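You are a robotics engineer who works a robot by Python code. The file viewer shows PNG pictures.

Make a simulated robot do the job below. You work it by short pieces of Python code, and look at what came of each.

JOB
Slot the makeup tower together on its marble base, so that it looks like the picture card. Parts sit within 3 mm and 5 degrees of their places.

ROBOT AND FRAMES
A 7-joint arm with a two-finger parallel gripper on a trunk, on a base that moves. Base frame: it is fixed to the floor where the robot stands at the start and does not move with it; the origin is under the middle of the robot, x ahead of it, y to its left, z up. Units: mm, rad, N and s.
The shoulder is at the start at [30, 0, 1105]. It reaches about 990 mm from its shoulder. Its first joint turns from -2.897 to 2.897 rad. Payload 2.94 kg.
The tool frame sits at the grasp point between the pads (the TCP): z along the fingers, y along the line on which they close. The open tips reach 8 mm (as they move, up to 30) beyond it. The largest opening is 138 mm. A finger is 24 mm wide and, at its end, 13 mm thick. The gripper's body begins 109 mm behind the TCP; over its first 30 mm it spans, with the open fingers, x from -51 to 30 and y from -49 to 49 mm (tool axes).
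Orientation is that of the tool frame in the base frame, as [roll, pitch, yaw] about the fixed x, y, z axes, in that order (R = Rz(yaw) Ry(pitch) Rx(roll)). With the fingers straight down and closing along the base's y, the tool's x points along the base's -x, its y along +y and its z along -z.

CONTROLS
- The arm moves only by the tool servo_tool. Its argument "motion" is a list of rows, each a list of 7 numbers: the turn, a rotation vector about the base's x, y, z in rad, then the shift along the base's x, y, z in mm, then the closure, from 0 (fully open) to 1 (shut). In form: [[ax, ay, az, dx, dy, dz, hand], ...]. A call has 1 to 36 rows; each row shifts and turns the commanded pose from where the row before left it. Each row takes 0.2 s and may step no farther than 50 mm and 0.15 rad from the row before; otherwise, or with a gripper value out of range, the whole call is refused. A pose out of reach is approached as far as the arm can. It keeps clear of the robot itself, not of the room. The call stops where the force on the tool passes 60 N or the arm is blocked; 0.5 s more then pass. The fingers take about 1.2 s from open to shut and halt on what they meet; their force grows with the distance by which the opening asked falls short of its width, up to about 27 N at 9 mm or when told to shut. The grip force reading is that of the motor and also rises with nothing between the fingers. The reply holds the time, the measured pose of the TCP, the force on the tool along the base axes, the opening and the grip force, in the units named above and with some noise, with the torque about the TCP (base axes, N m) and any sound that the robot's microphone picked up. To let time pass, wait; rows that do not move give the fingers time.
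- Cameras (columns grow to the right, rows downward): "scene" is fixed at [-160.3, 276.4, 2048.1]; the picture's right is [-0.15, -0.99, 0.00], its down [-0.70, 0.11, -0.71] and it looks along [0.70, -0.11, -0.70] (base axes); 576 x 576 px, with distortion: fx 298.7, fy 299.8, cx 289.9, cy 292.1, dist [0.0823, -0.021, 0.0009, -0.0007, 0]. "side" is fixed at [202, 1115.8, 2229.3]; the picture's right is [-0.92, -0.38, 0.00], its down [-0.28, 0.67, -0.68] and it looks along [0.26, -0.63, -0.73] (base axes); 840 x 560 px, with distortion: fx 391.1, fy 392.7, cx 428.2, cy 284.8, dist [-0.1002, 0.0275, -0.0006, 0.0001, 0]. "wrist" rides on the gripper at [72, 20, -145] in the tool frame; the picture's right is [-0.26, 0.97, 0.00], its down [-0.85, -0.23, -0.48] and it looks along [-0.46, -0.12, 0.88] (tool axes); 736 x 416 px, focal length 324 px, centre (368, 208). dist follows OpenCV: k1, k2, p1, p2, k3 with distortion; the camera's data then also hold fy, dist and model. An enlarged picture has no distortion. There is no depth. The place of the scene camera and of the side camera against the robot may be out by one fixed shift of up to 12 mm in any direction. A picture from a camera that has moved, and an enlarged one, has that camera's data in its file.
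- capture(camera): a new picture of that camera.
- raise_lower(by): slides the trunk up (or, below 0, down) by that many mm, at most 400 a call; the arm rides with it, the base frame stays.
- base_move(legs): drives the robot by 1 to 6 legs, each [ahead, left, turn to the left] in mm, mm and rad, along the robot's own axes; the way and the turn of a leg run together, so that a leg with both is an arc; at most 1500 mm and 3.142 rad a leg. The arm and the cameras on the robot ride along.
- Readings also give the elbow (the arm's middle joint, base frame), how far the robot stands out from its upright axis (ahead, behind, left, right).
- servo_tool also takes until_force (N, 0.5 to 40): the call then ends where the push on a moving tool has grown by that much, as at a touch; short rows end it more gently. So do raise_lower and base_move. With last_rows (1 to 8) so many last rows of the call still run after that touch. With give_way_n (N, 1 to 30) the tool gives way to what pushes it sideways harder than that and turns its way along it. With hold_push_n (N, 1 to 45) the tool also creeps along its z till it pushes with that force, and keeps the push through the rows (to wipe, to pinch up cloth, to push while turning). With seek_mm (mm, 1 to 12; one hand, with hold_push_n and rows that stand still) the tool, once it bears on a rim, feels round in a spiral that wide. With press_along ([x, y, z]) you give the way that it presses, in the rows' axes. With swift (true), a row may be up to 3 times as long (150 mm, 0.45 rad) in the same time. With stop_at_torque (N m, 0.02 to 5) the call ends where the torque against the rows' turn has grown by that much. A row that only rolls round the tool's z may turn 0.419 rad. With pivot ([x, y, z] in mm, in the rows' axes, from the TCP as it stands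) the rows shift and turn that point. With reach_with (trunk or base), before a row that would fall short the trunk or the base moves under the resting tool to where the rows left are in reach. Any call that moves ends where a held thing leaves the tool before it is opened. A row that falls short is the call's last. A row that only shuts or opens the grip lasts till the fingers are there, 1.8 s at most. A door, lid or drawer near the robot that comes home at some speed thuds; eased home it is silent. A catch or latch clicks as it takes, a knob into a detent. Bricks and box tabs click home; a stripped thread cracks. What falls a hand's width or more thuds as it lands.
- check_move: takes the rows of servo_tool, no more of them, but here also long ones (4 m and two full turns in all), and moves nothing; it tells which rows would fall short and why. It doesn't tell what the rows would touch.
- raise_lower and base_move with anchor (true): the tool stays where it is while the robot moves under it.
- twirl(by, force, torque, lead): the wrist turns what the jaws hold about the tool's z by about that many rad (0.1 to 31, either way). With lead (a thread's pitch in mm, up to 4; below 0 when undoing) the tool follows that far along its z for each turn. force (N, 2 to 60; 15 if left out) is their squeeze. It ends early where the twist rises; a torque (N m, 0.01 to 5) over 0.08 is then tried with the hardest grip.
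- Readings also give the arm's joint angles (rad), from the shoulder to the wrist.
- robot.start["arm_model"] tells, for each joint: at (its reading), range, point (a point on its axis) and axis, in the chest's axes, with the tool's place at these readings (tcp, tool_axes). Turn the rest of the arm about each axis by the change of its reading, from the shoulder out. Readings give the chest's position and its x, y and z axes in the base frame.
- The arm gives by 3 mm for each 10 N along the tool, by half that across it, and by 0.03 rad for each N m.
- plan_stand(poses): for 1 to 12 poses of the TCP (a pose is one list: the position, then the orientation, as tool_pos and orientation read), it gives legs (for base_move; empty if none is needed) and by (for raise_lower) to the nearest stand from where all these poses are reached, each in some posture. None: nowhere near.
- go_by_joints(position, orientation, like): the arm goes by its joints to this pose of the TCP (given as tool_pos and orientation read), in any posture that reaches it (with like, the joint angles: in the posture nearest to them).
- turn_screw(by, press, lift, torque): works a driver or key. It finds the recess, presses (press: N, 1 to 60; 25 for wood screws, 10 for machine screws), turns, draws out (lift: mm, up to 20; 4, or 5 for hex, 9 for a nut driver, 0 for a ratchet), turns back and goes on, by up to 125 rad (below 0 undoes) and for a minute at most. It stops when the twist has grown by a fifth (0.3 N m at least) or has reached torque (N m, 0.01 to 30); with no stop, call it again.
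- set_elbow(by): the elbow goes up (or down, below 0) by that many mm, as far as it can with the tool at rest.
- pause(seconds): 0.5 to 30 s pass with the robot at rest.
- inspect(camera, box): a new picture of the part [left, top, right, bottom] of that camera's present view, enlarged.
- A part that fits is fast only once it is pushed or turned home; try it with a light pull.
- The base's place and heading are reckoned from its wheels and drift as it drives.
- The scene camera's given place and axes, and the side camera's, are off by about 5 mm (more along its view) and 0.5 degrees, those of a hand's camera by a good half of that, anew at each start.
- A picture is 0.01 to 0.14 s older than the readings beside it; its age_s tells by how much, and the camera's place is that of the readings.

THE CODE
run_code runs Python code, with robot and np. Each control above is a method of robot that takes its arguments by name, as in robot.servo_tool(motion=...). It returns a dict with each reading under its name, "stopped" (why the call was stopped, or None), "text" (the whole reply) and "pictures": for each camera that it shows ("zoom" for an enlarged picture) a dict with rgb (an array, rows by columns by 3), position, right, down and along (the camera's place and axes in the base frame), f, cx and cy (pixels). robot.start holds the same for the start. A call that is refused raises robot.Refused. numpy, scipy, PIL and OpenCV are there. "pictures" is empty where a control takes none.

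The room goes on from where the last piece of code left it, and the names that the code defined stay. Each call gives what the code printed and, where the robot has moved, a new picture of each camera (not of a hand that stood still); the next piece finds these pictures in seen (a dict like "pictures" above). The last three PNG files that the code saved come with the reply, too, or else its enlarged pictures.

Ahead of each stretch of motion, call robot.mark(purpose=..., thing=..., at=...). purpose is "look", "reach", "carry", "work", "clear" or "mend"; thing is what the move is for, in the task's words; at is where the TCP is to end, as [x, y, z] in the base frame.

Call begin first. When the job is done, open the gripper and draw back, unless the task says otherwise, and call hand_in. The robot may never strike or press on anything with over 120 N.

Request:
begin()

```text
The code runs in /workdir/runs/start0.
time: 0.0
tool_pos: [359.6, -240.5, 1108.5]
orientation: [-3.141, 0.001, 3.141]
ft_force: [0.5, 0.3, 0.0]
ft_torque: [-0.02, 0.02, 0.0]
opening: 138.0
finger_force: 0.1
joint angles: [0.478, 0.089, -0.159, 1.813, 0.016, 1.241, -0.642]
elbow: [86.0, -36.0, 1459.5]
trunk travel left (down, up): [-326.0, 128.0]
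robot x, y, heading: [1.6, 0.5, 0.003]
stands out: [411.0, 283.0, 283.0, 333.0]
chest position: [-0.8, 0.1, 1105.8]
chest axes: [[1.0, 0.0, 0.0], [0.0, 1.0, 0.0], [0.0, 0.0, 1.0]]
at 0 s; pictures: scene, wrist, side
```

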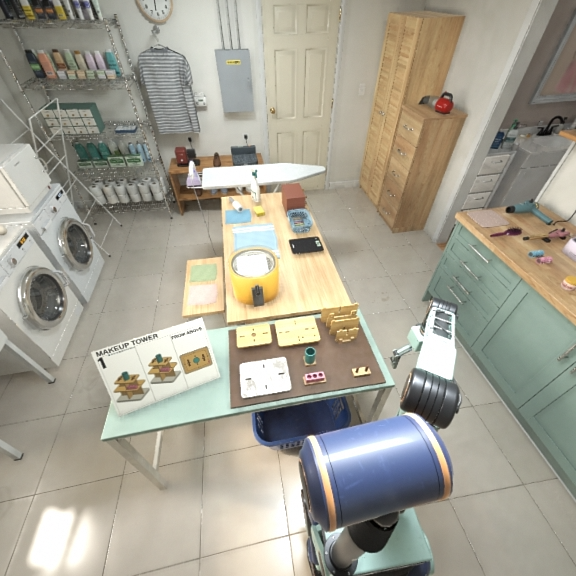

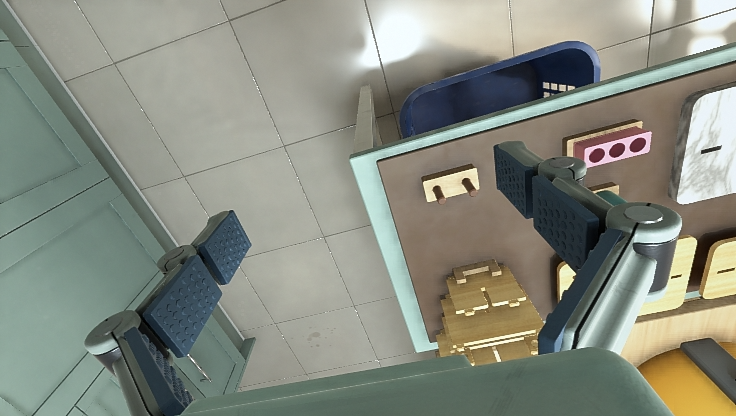

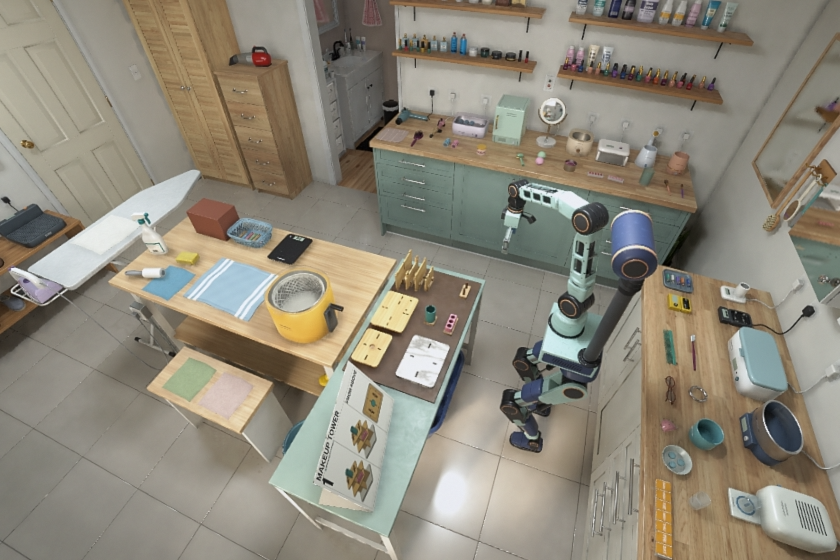

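```python
from PIL import Image
import cv2
def sv(p,name): Image.fromarray(p['rgb']).save(name)
r=robot.inspect(camera='scene',box=[85,315,225,420]); z=r['pictures']['zoom']; print(z['rgb'].shape, {k:v for k,v in z.items() if k!='rgb'}); sv(z,'card.png')
r=robot.inspect(camera='scene',box=[225,295,385,415]); z=r['pictures']['zoom']; sv(z,'parts.png')
r=robot.inspect(camera='side',box=[340,240,490,400]); z=r['pictures']['zoom']; sv(z,'parts2.png')
print(robot.start['arm_model'])
```

```text
(576, 576, 3) {'position': array([-160.3,  276.4, 2048.1]), 'right': array([-0.1522, -0.9884,  0.    ]), 'down': array([-0.6956,  0.1071, -0.7104]), 'along': array([ 0.7021, -0.1081, -0.7038]), 'f': 1279.4, 'cx': 848.5, 'cy': -27.0, 'age_s': 0.024}
{'at': [0.47822, 0.08884, -0.1597, 1.8127, 0.01501, 1.24145, -0.64211], 'range': [[-2.86234, 2.86234], [-1.46608, 2.05949], [-2.56563, 2.56563], [0.03491, 2.56563], [-2.86234, 2.86234], [-2.00713, 2.00713], [-3.00197, 3.00197]], 'point': [[30.0, 0.0, -140.0], [30.0, 0.0, 0.0], [38.5, -4.4, 107.6], [85.7, -35.0, 355.6], [179.7, -104.7, 351.7], [360.1, -239.6, 274.7], [360.1, -239.5, 204.7]], 'axis': [[0.0, 0.0, -1.0], [0.4603, 0.8878, 0.0], [0.0787, -0.0408, 0.9961], [0.595, 0.8036, -0.0141], [0.7578, -0.5667, -0.3235], [0.5989, 0.8008, 0.0001], [0.0, 0.0001, -1.0]], 'slides': [False, False, False, False, False, False, False], 'tcp': [360.1, -239.5, 2.7], 'tool_axes': [[-1.0, 0.0, 0.0], [0.0, 1.0, 0.0001], [0.0, 0.0001, -1.0]]}
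at 0 s; pictures: card.png, parts.png, parts2.png
```

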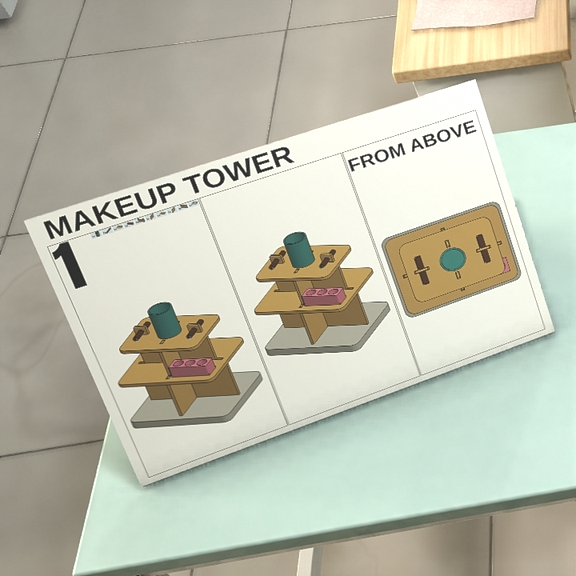

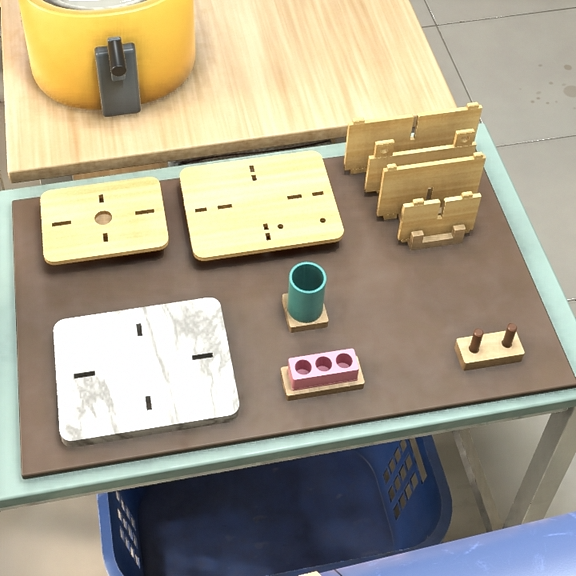

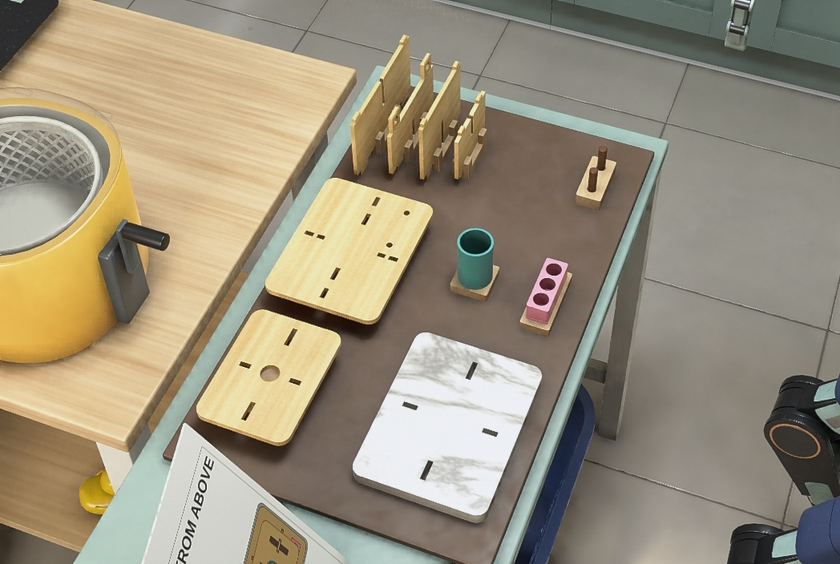

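```python
def zoom(cam,box,name=None,scale=1):
    z=robot.inspect(camera=cam,box=box)['pictures']['zoom']
    if name:
        im=Image.fromarray(z['rgb'])
        if scale!=1: im=im.resize((int(im.width*scale),int(im.height*scale)),Image.LANCZOS)
        im.save(name)
    return z
zoom('scene',[107,364,155,412],'c1.png',1.6);zoom('scene',[141,346,189,394],'c2.png',1.6);zoom('scene',[174,336,218,380],'c3.png',1.6)
```

```text
at 0 s; pictures: c1.png, c2.png, c3.png
```

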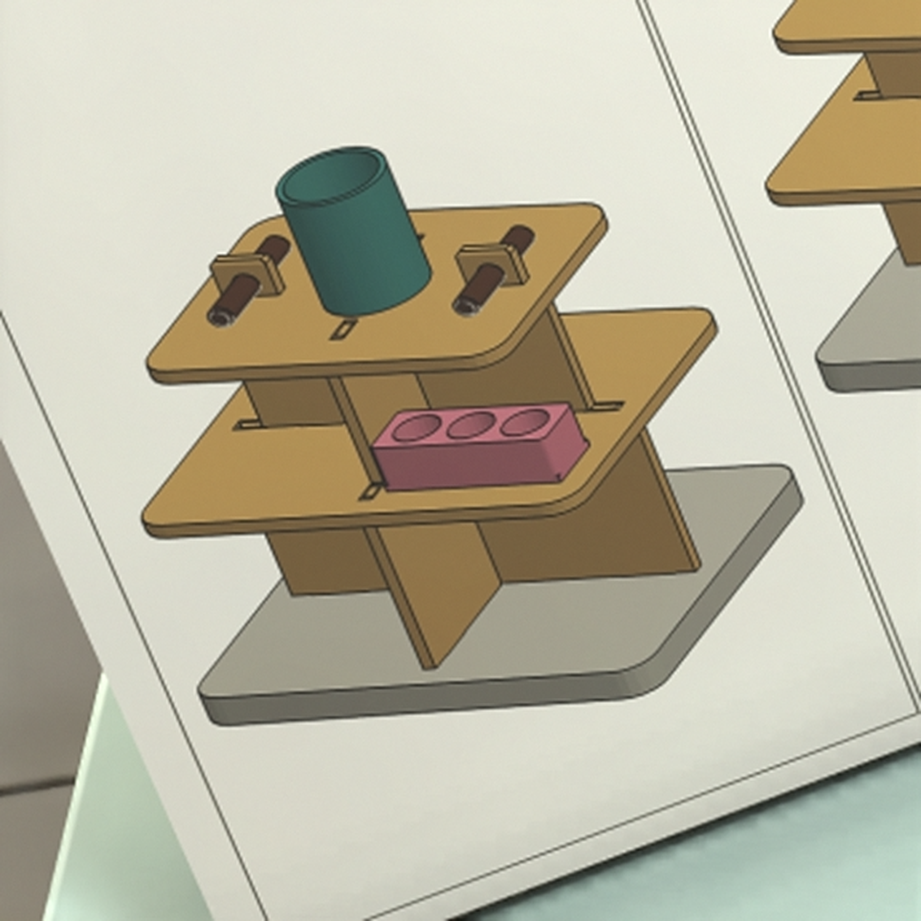

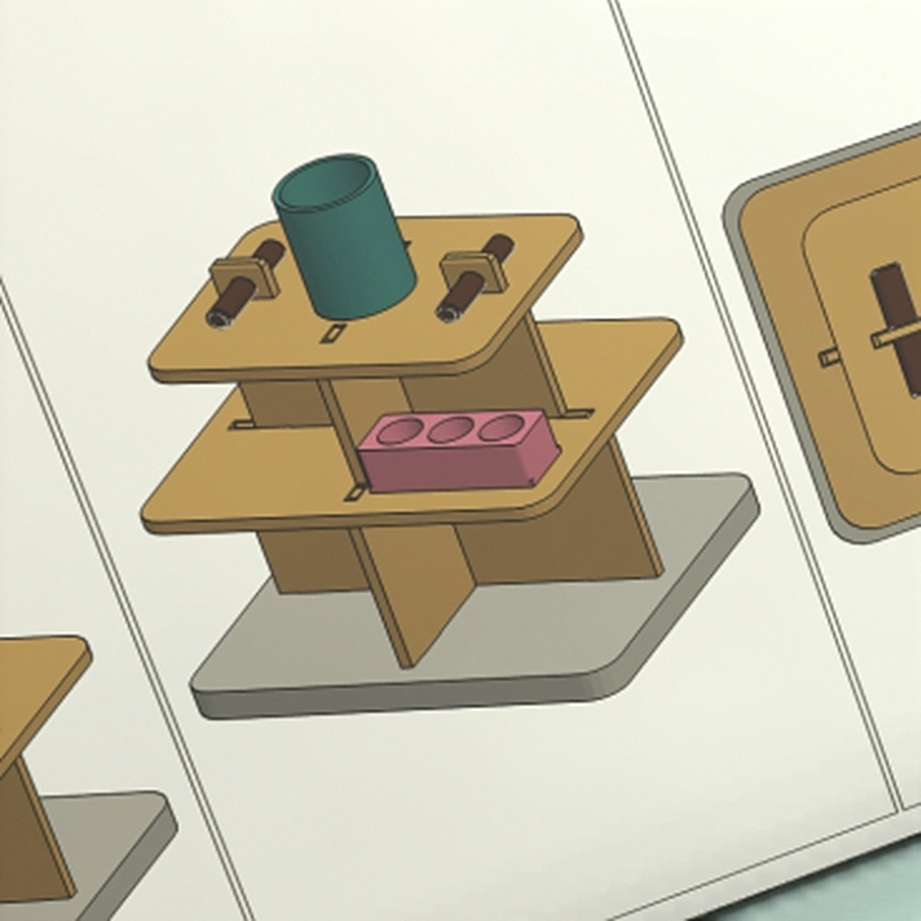

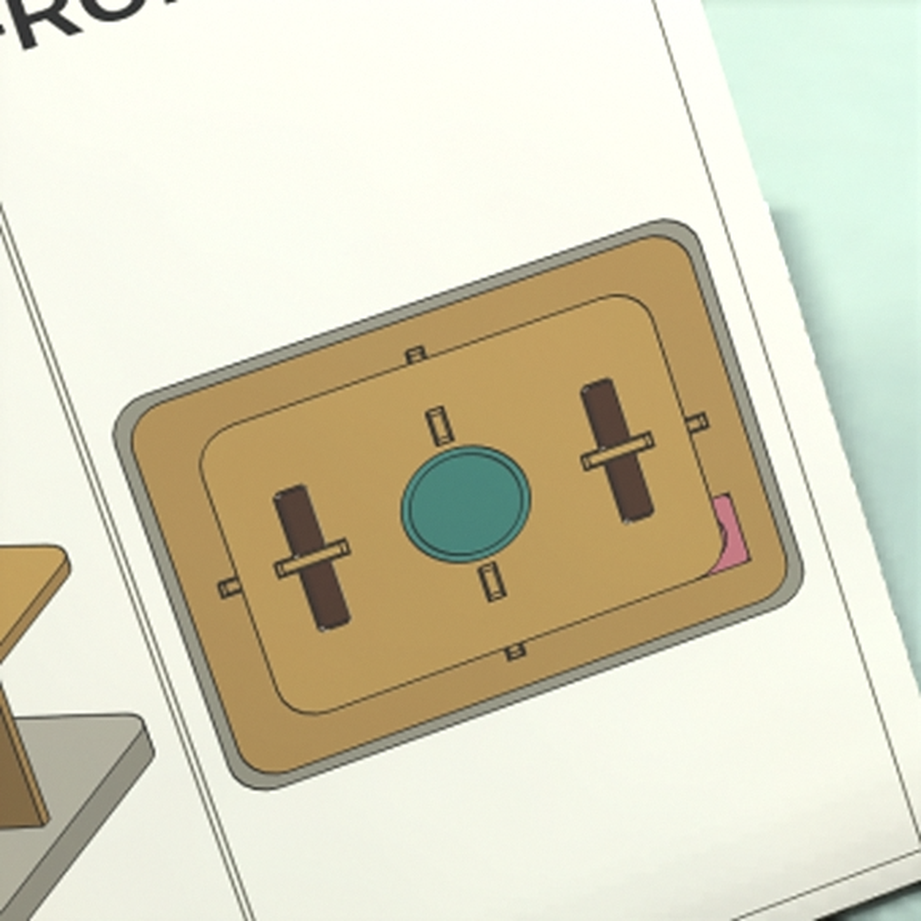

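```python
zoom('scene',[102,340,138,376],'c1.png',1.6);zoom('scene',[316,297,364,345],'c2.png',1.6);zoom('side',[386,246,446,294],'c3.png',1.3)
```

```text
at 0 s; pictures: c1.png, c2.png, c3.png
```

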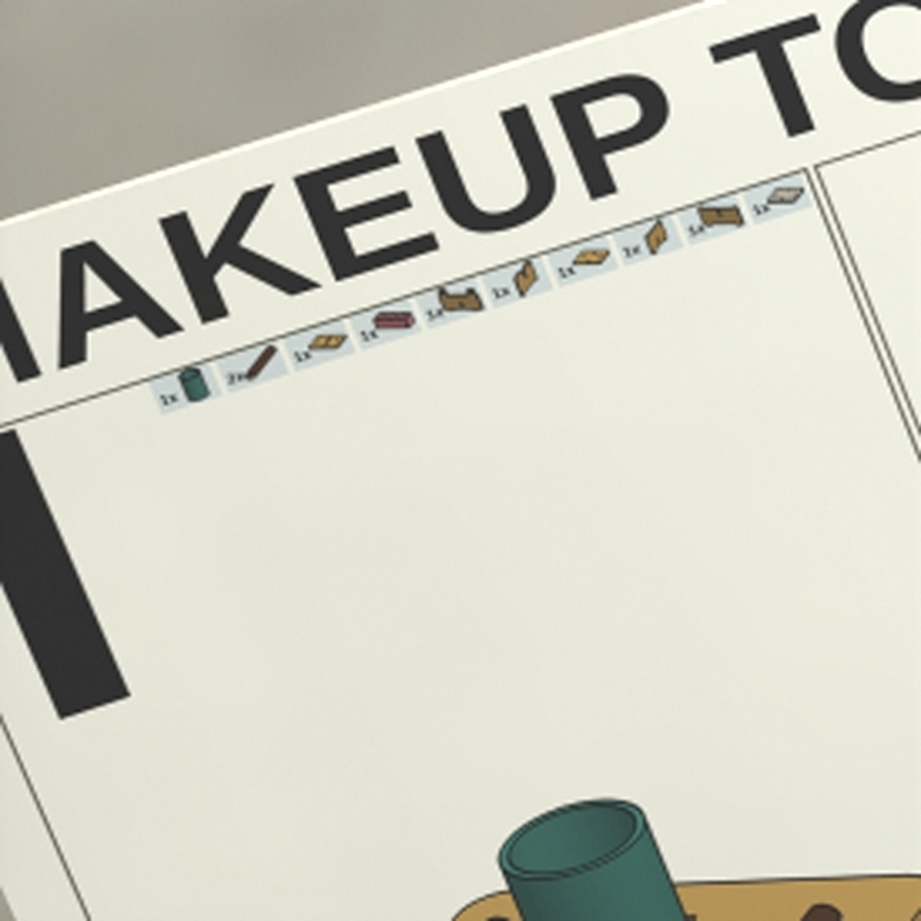

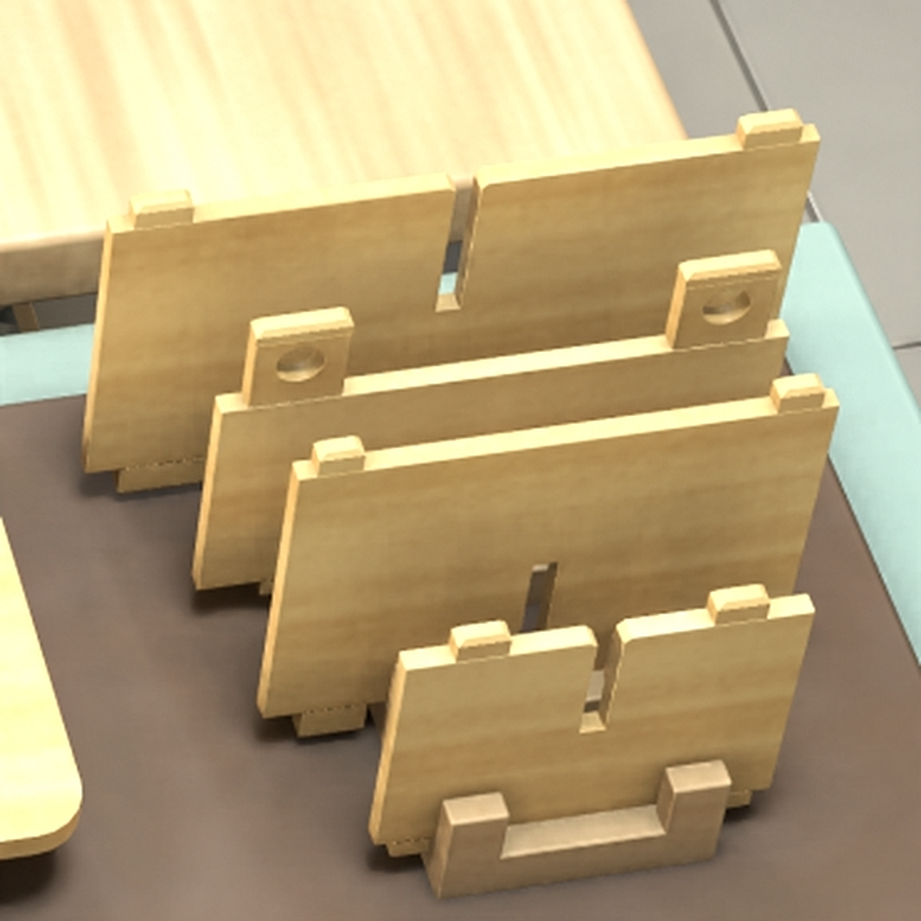

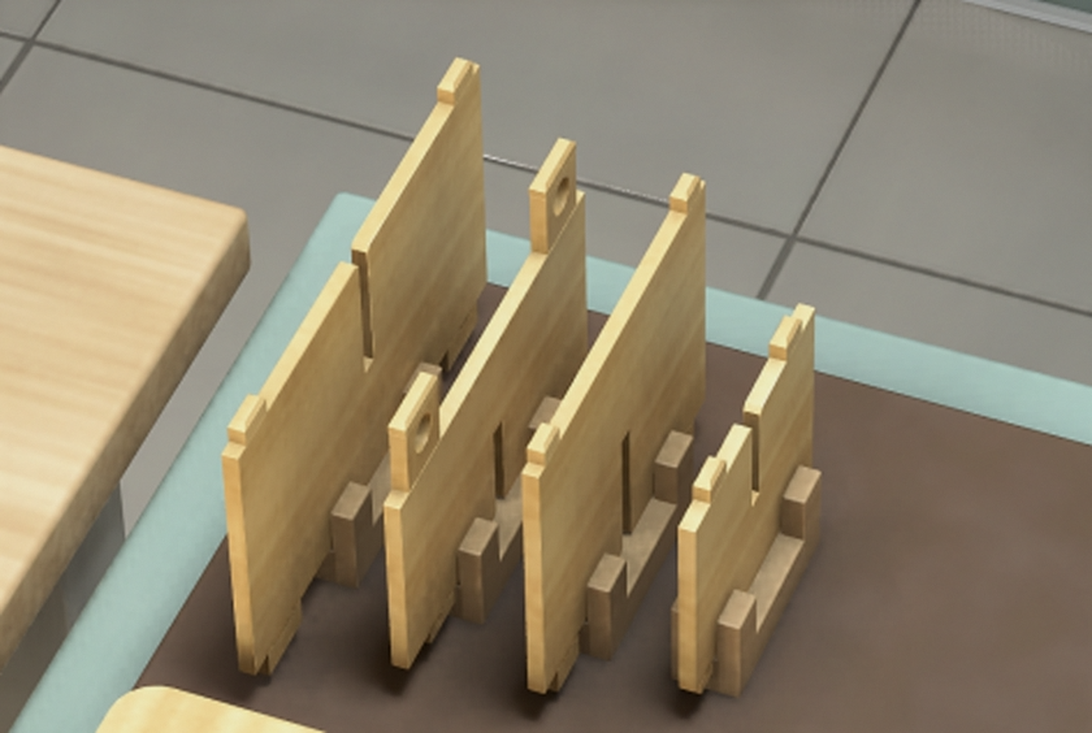

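```python
Z={}
Z['sc_rack']=zoom('scene',[316,297,364,345]);Z['si_rack']=zoom('side',[386,246,446,294])
Z['sc_mid']=zoom('scene',[271,305,325,359],'c1.png',1.6);Z['sc_top']=zoom('scene',[231,312,279,360],'c2.png',1.6);Z['sc_base']=zoom('scene',[235,348,295,408],'c3.png',1.6)
for k,z in Z.items(): print(k,z['rgb'].shape,z['f'],z['cx'],z['cy'])
```

```text
sc_rack (576, 576, 3) 3604.8 -314.1 -58.2
si_rack (564, 840, 3) 4612.1 564.4 456.5
sc_mid (576, 576, 3) 3192.8 201.5 -135.5
sc_top (576, 576, 3) 3599.0 706.7 -236.2
sc_base (576, 576, 3) 2883.8 526.9 -529.6
at 0 s; pictures: c1.png, c2.png, c3.png
```

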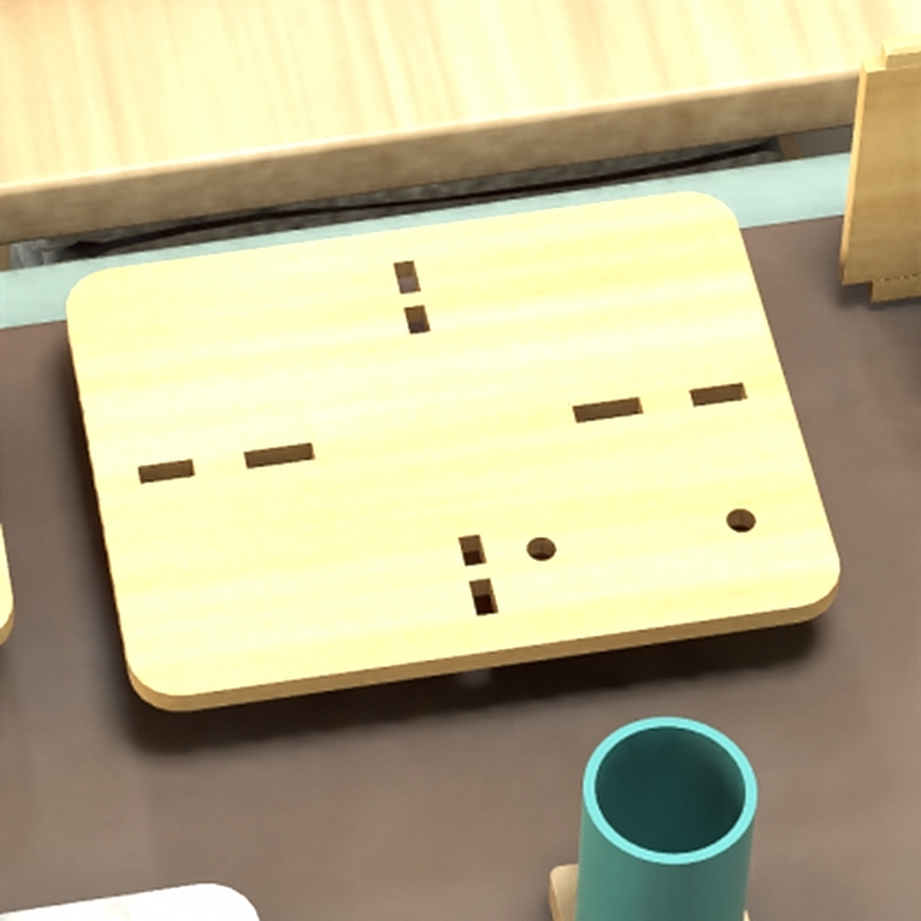

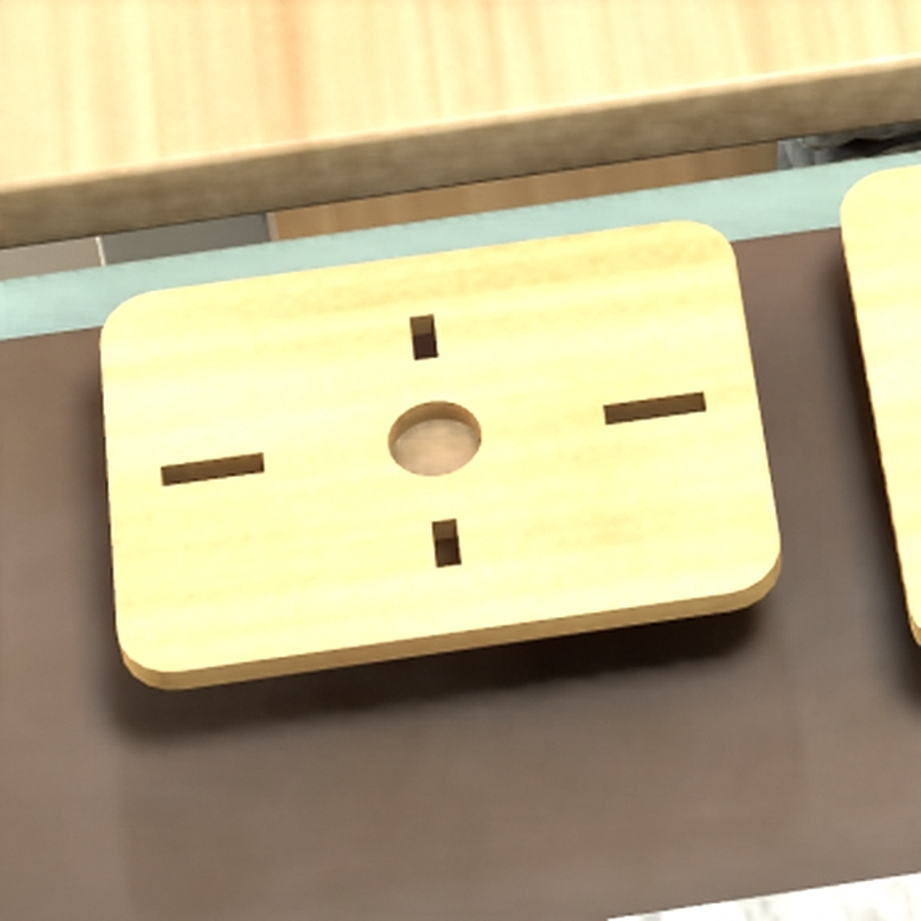

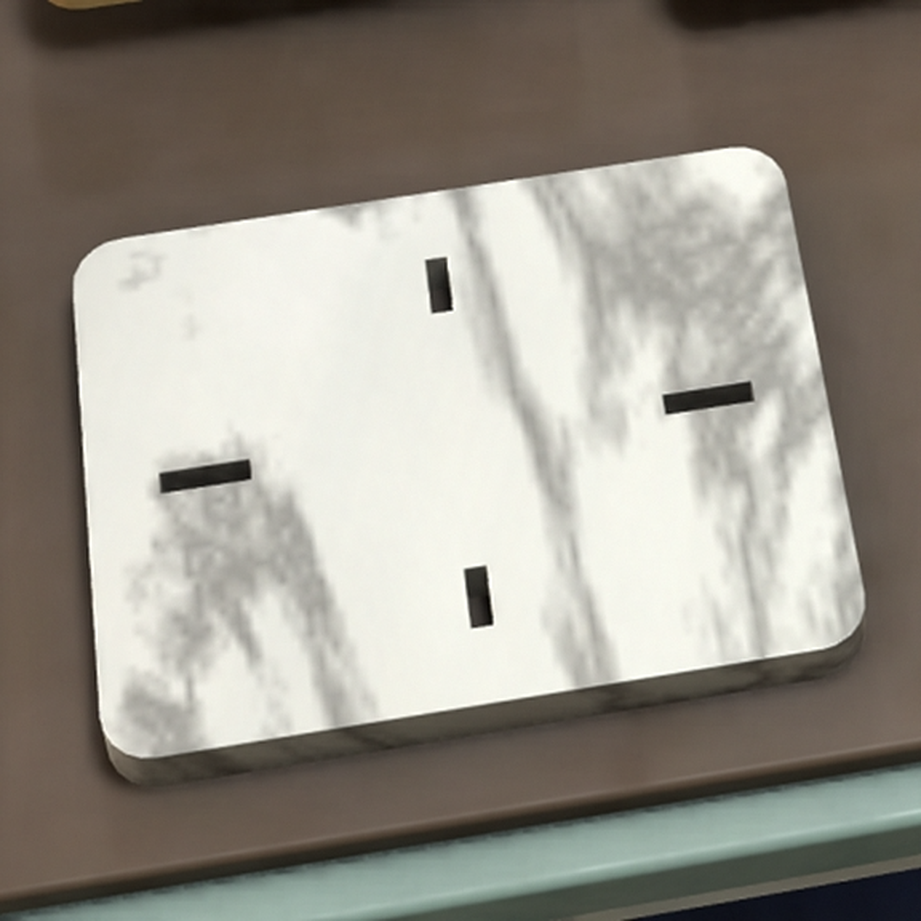

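```python
Z['si_mid']=zoom('side',[362,288,428,338],'c1.png',1.3);Z['si_top']=zoom('side',[342,324,402,372],'c2.png',1.3);Z['si_base']=zoom('side',[388,330,458,392],'c3.png',1.3)
```

```text
at 0 s; pictures: c1.png, c2.png, c3.png
```

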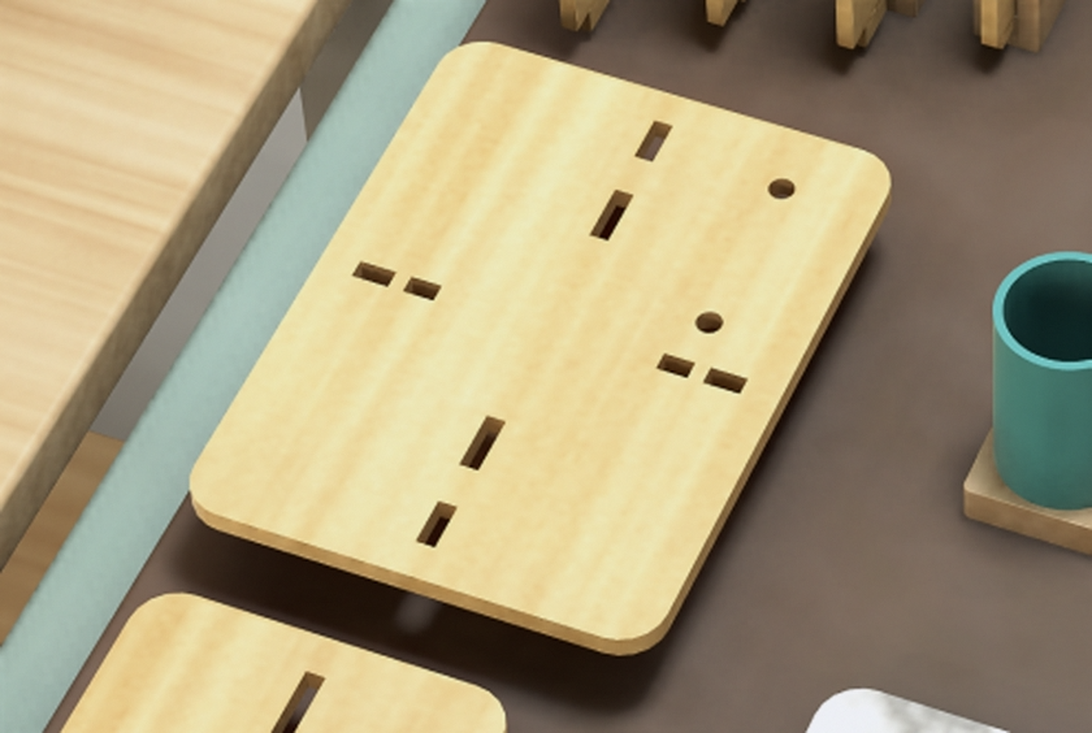

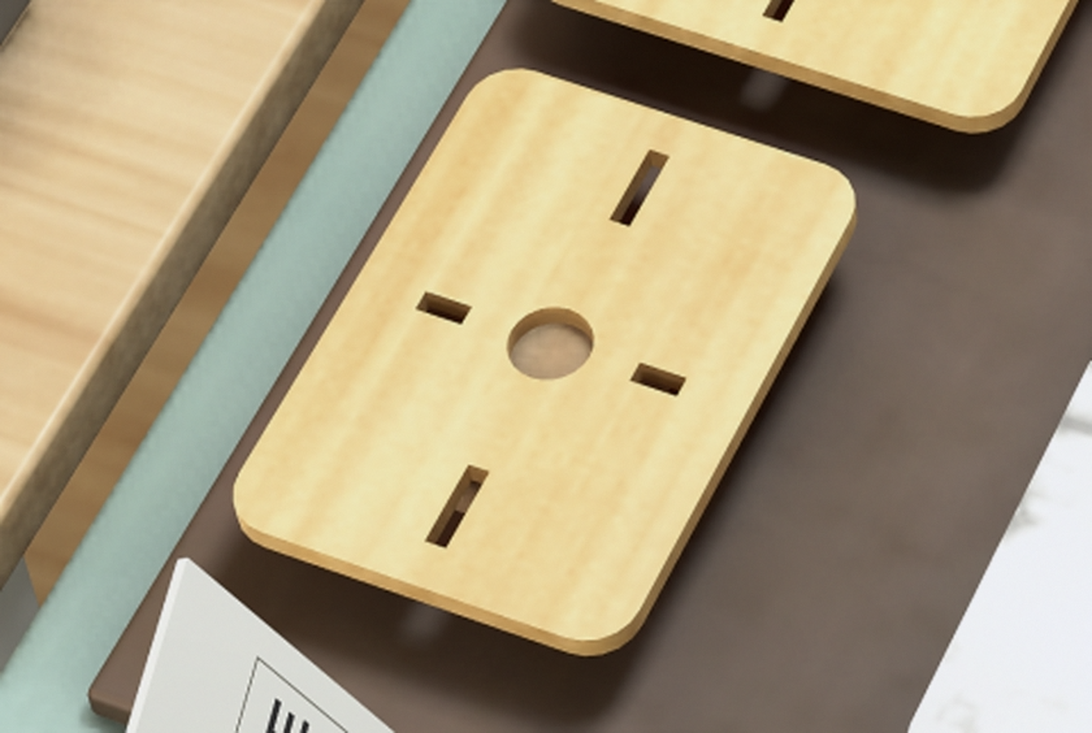

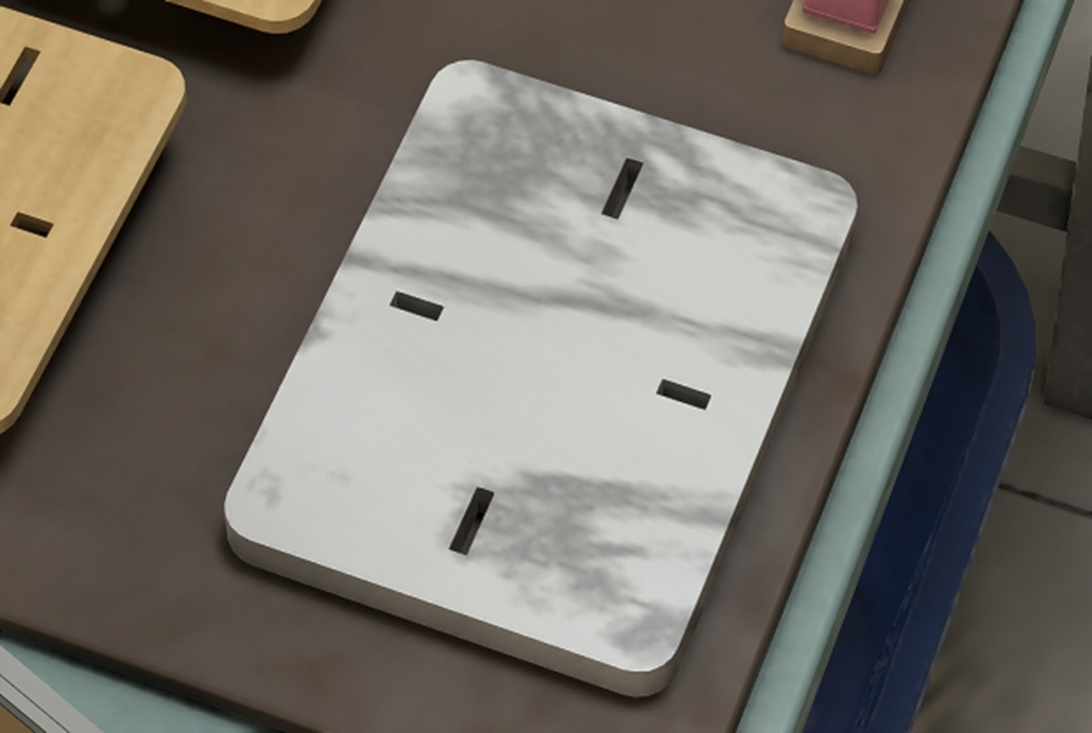

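```python
Z['sc_cup']=zoom('scene',[290,342,338,390],'c1.png',1.6);Z['sc_pin']=zoom('scene',[344,354,380,390],'c2.png',1.6);Z['si_small']=zoom('side',[412,278,482,340],'c3.png',1.3)
```

```text
at 0 s; pictures: c1.png, c2.png, c3.png
```

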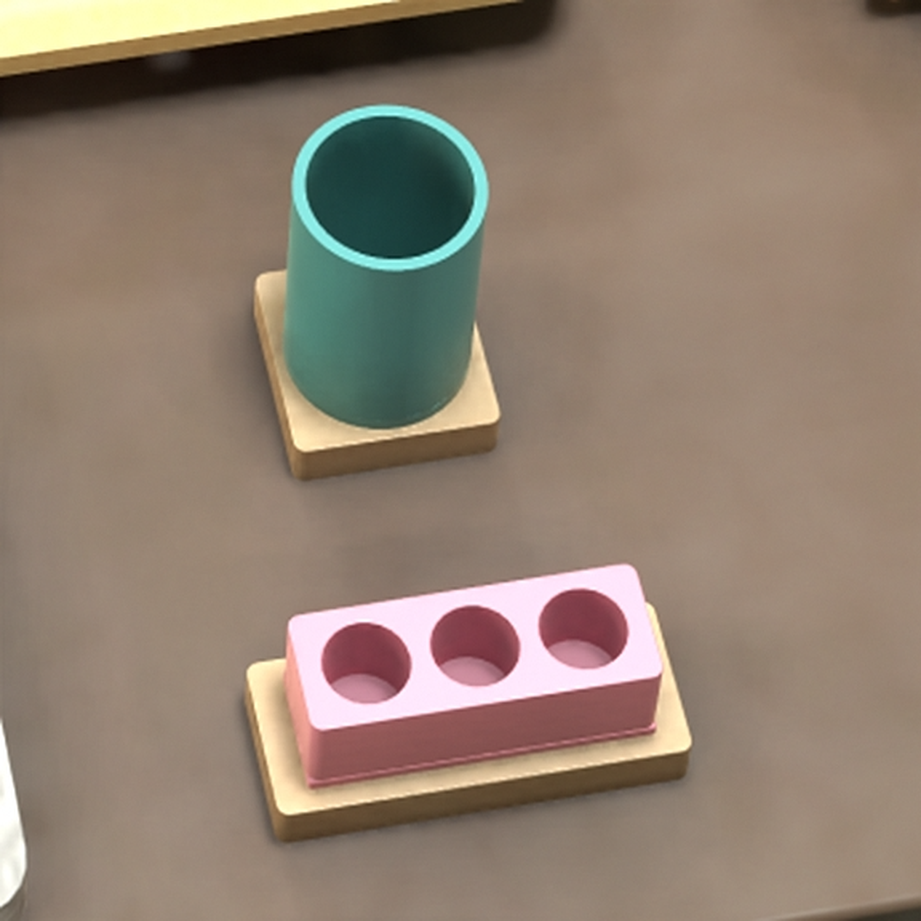

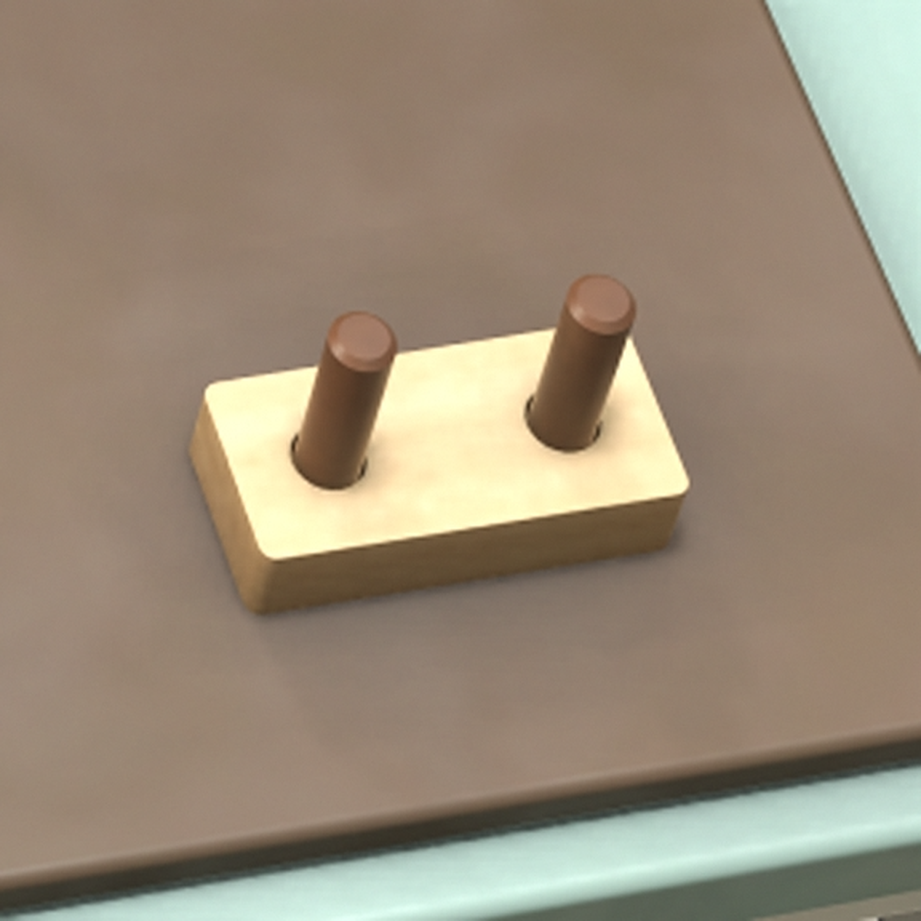

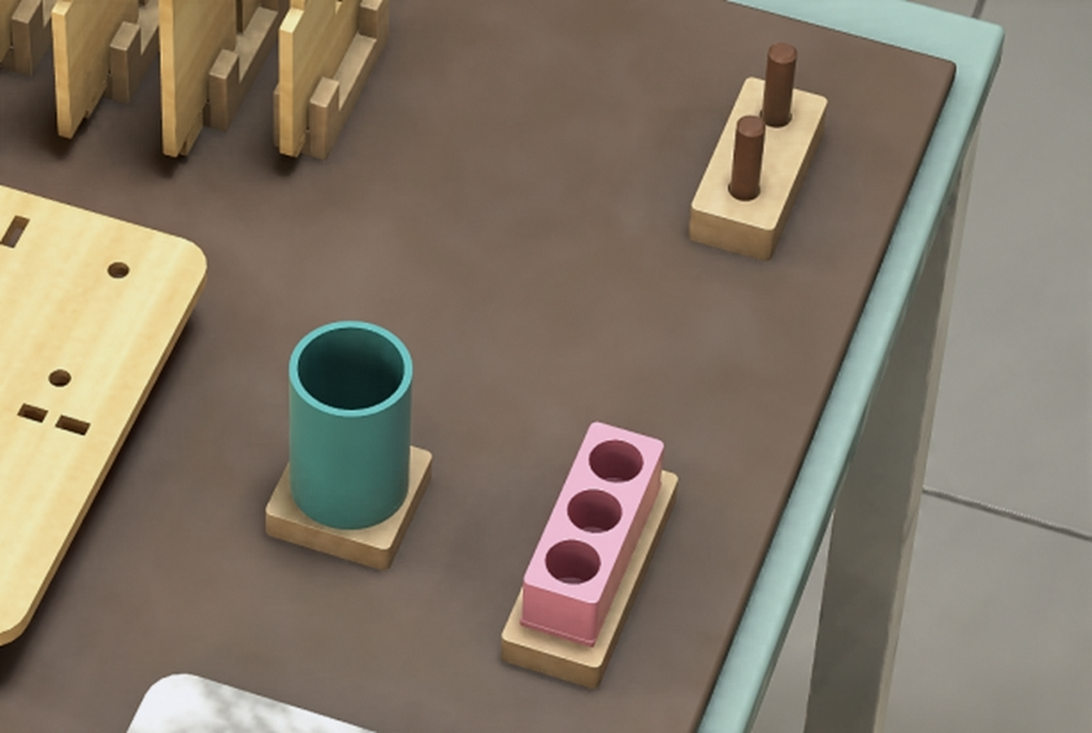

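```python
np.set_printoptions(precision=2,suppress=True,linewidth=160)
from scipy.spatial.transform import Rotation as Rot
from scipy.optimize import least_squares
def ray(z,uv,s=1):
    u,v=uv[0]/s,uv[1]/s
    d=np.array(z['along'])+np.array(z['right'])*(u-z['cx'])/z['f']+np.array(z['down'])*(v-z['cy'])/z['f']
    return np.array(z['position'],float),d/np.linalg.norm(d)
def tri(rays):
    A=np.zeros((3,3));b=np.zeros(3)
    for o,d in rays:
        M=np.eye(3)-np.outer(d,d);A+=M;b+=M@o
    p=np.linalg.solve(A,b)
    return p,max(np.linalg.norm(np.cross(p-o,d)) for o,d in rays)
def onz(z,uv,h,s=1):
    o,d=ray(z,uv,s);return o+d*(h-o[2])/d[2]
def proj(z,P,s=1):
    q=np.array(P,float)-np.array(z['position']);w=q@np.array(z['along'])
    return np.stack([z['cx']+z['f']*(q@np.array(z['right']))/w,z['cy']+z['f']*(q@np.array(z['down']))/w],-1)*s
S1=921/576;S2=1.3
obs={
'base_far':('sc_base',(439.5,285),'si_base',(416.5,306)),
'base_near':('sc_base',(479,597),'si_base',(684,394.5)),
'base_left':('sc_base',(205.5,476),'si_base',(471.5,521)),
'base_right':('sc_base',(708.5,397.5),'si_base',(622.5,188.5)),
'mid_far_o':('sc_mid',(407,277),'si_mid',(374,274)),
'mid_far_i':('sc_mid',(417,320),'si_mid',(422,289)),
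'mid_near_i':('sc_mid',(471.5,550),'si_mid',(676,366)),
'mid_near_o':('sc_mid',(483,597),'si_mid',(725,381)),
'mid_left_o':('sc_mid',(166,471),'si_mid',(436.5,524.5)),
'mid_left_i':('sc_mid',(279.5,455),'si_mid',(482.5,443)),
'mid_right_i':('sc_mid',(607.5,410),'si_mid',(611.5,215)),
'mid_right_o':('sc_mid',(718.5,394.5),'si_mid',(653.5,141)),
'mid_h1':('sc_mid',(541.5,549),'si_mid',(709,322)),
'mid_h2':('sc_mid',(741,520.5),'si_mid',(781.5,189)),
'top_far':('sc_top',(424,337),'si_top',(444,308)),
'top_near':('sc_top',(446.5,543),'si_top',(658.5,379)),
'top_left':('sc_top',(212.5,469.5),'si_top',(457,506)),
'top_right':('sc_top',(655,408.5),'si_top',(639.5,188)),
'top_c':('sc_top',(435,438),'si_top',(551,343)),
'cup_top':('sc_cup',(390.5,187),'si_small',(351,368)),
'lip1':('sc_cup',(366,663),'si_small',(572.5,561.5)),
'lip2':('sc_cup',(475,646),'si_small',(594.5,511)),
'lip3':('sc_cup',(583.5,629),'si_small',(616,461)),
'pinL':('sc_pin',(362,339),'si_small',(750,125)),
'pinR':('sc_pin',(602,302),'si_small',(783,52)),
'A_tabL':('sc_rack',(161,197),'si_rack',(248,411)),
'A_tabR':('sc_rack',(769,117),'si_rack',(456,74)),
'D_tabL':('sc_rack',(301,317),'si_rack',(415,398)),
'D_tabR':('sc_rack',(729,259),'si_rack',(553,163)),
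'B_tabL':('sc_rack',(338,445),'si_rack',(543,435)),
'B_tabR':('sc_rack',(798,381),'si_rack',(686,185)),
'C_tabL':('sc_rack',(480,631),'si_rack',(710,471)),
'C_tabR':('sc_rack',(738,594),'si_rack',(785,329)),
}
P0={}
for k,(a,ua,b,ub) in obs.items():
    p,e=tri([ray(Z[a],ua,S1),ray(Z[b],ub,S2)]);P0[k]=p;print(k,p,round(e,2))
W0=robot.start['pictures']['wrist'];print({k:v for k,v in W0.items() if k!='rgb'})
print(robot.start.keys())
Z['w0_a']=zoom('wrist',[400,100,700,270],'c1.png',1.5);Z['w0_b']=zoom('wrist',[400,250,600,370],'c2.png',1.5);Z['w0_c']=zoom('wrist',[536,70,736,220],'c3.png',1.5)
```

```text
base_far [620.89 282.64 789.81] 0.73
base_near [515.31 280.38 789.74] 1.33
base_left [565.73 357.91 791.39] 1.02
base_right [570.56 204.96 788.25] 0.92
mid_far_o [855.04  93.26 806.78] 0.61
mid_far_i [837.84  92.9  806.47] 0.46
mid_near_i [748.    91.27 806.89] 0.12
mid_near_o [731.    90.71 806.43] 0.06
mid_left_o [789.89 178.2  808.45] 0.34
mid_left_i [791.26 143.17 807.63] 0.38
mid_right_i [794.83  40.6  805.56] 0.24
mid_right_o [796.15   5.44 804.73] 0.28
mid_h1 [746.02  70.21 805.99] 0.06
mid_h2 [748.22   8.53 804.56] 0.05
top_far [829.66 317.93 811.39] 0.52
top_near [760.74 316.41 811.45] 0.08
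top_left [793.26 376.22 812.42] 0.2
top_right [797.34 258.13 810.03] 0.24
top_c [795.08 317.18 811.7 ] 0.32
cup_top [625.98  57.45 852.73] 0.5
lip1 [523.74  81.94 810.15] 1.29
lip2 [524.57  55.19 809.39] 1.23
lip3 [525.4   28.4  808.77] 1.25
pinL [ 531.78 -149.81  820.98] 1.17
pinR [ 532.78 -195.54  820.14] 0.97
A_tabL [853.09 -60.97 892.45] 1.39
A_tabR [ 859.3  -234.17  889.2 ] 1.59
D_tabL [807.98 -88.7  889.57] 1.22
D_tabR [ 812.82 -208.67  886.67] 1.39
B_tabL [762.74 -86.99 891.23] 0.68
B_tabR [ 766.92 -212.9   889.01] 1.07
C_tabL [ 717.9  -115.96  864.72] 0.34
C_tabR [ 720.56 -186.23  863.37] 0.26
{'position': array([ 287.1, -218.9, 1253.2]), 'right': array([0.26, 0.97, 0.  ]), 'down': array([ 0.85, -0.23,  0.48]), 'along': array([ 0.46, -0.12, -0.88]), 'f': 324.0, 'cx': 368.0, 'cy': 208.0, 'age_s': 0.032}
dict_keys(['stopped', 'text', 'time', 'tool_pos', 'orientation', 'ft_force', 'ft_torque', 'opening', 'finger_force', 'joint angles', 'elbow', 'trunk travel left (down, up)', 'robot x, y, heading', 'stands out', 'chest position', 'chest axes', 'pictures', 'arm_model'])
at 0 s; pictures: c1.png, c2.png, c3.png
```

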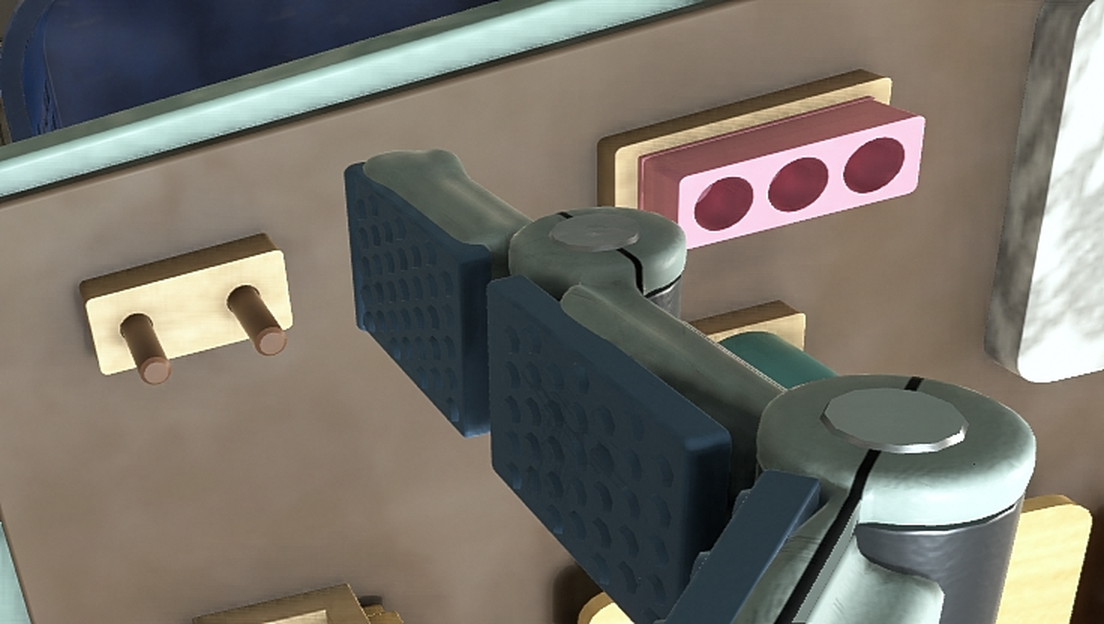

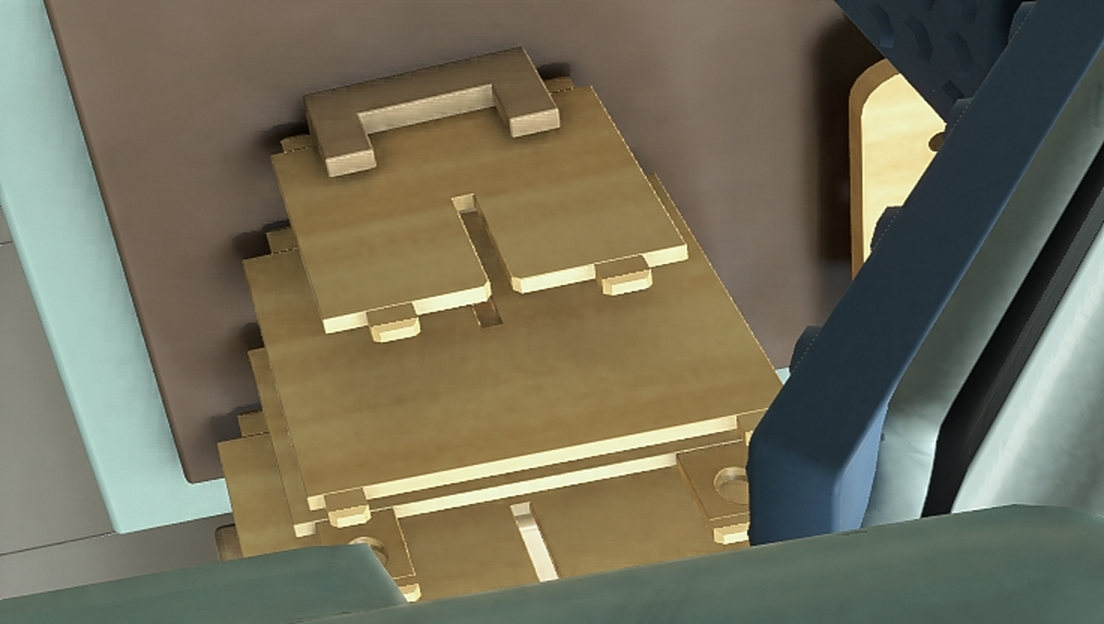

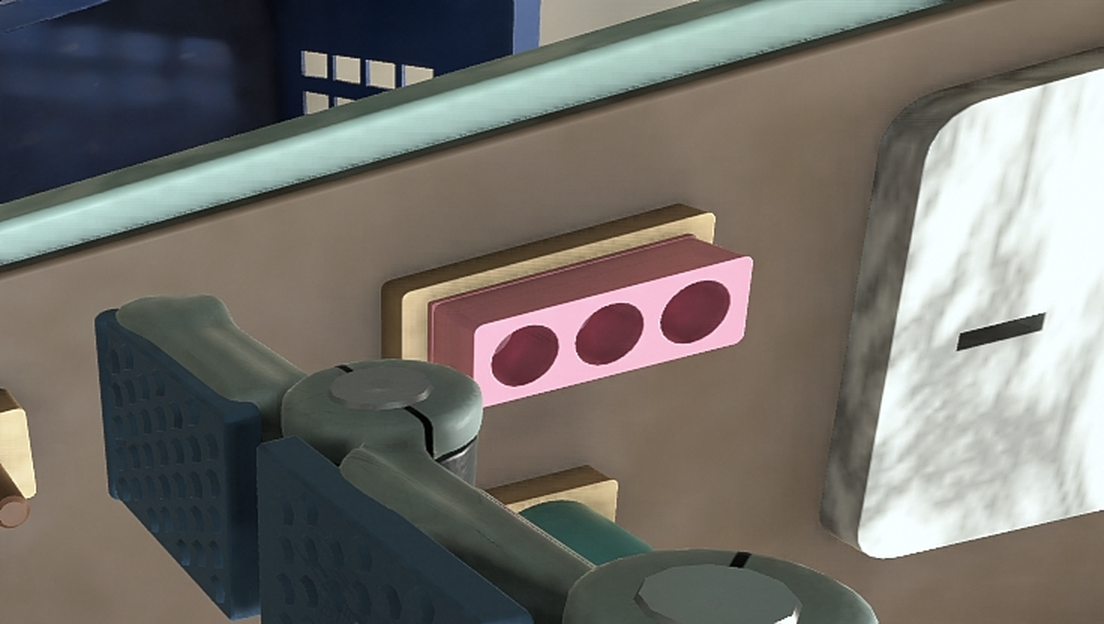

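```python
Z['sc_hand0']=zoom('scene',[380,285,480,385],'c1.png',1.6);Z['si_hand0']=zoom('side',[470,170,590,260],'c2.png',1.3);Z['si_legs']=zoom('side',[400,280,640,470],'c3.png',1.3)
pi=np.pi
for poses in ([[856,-147,890,pi,0,pi/2]],[[856,-147,890,pi,0,-pi/2]],[[856,-147,890,pi,0,pi/2],[795,317,810,pi,0,pi/2],[568,281,1050,pi,0,pi/2]]):
    try: print(robot.plan_stand(poses=poses))
    except Exception as e: print(e)
```

```text
{'stopped': None, 'text': 'legs: [[525.0, -600.0, 0.0]]\nby: 0.0', 'legs': [[525.0, -600.0, 0.0]], 'by': 0.0, 'pictures': {}}
{'stopped': None, 'text': 'legs: [[525.0, -600.0, 0.0]]\nby: 0.0', 'legs': [[525.0, -600.0, 0.0]], 'by': 0.0, 'pictures': {}}
{'stopped': None, 'text': 'legs: None\nby: None', 'legs': None, 'by': None, 'pictures': {}}
at 0 s; pictures: scene, wrist, side, c1.png, c2.png, c3.png
```

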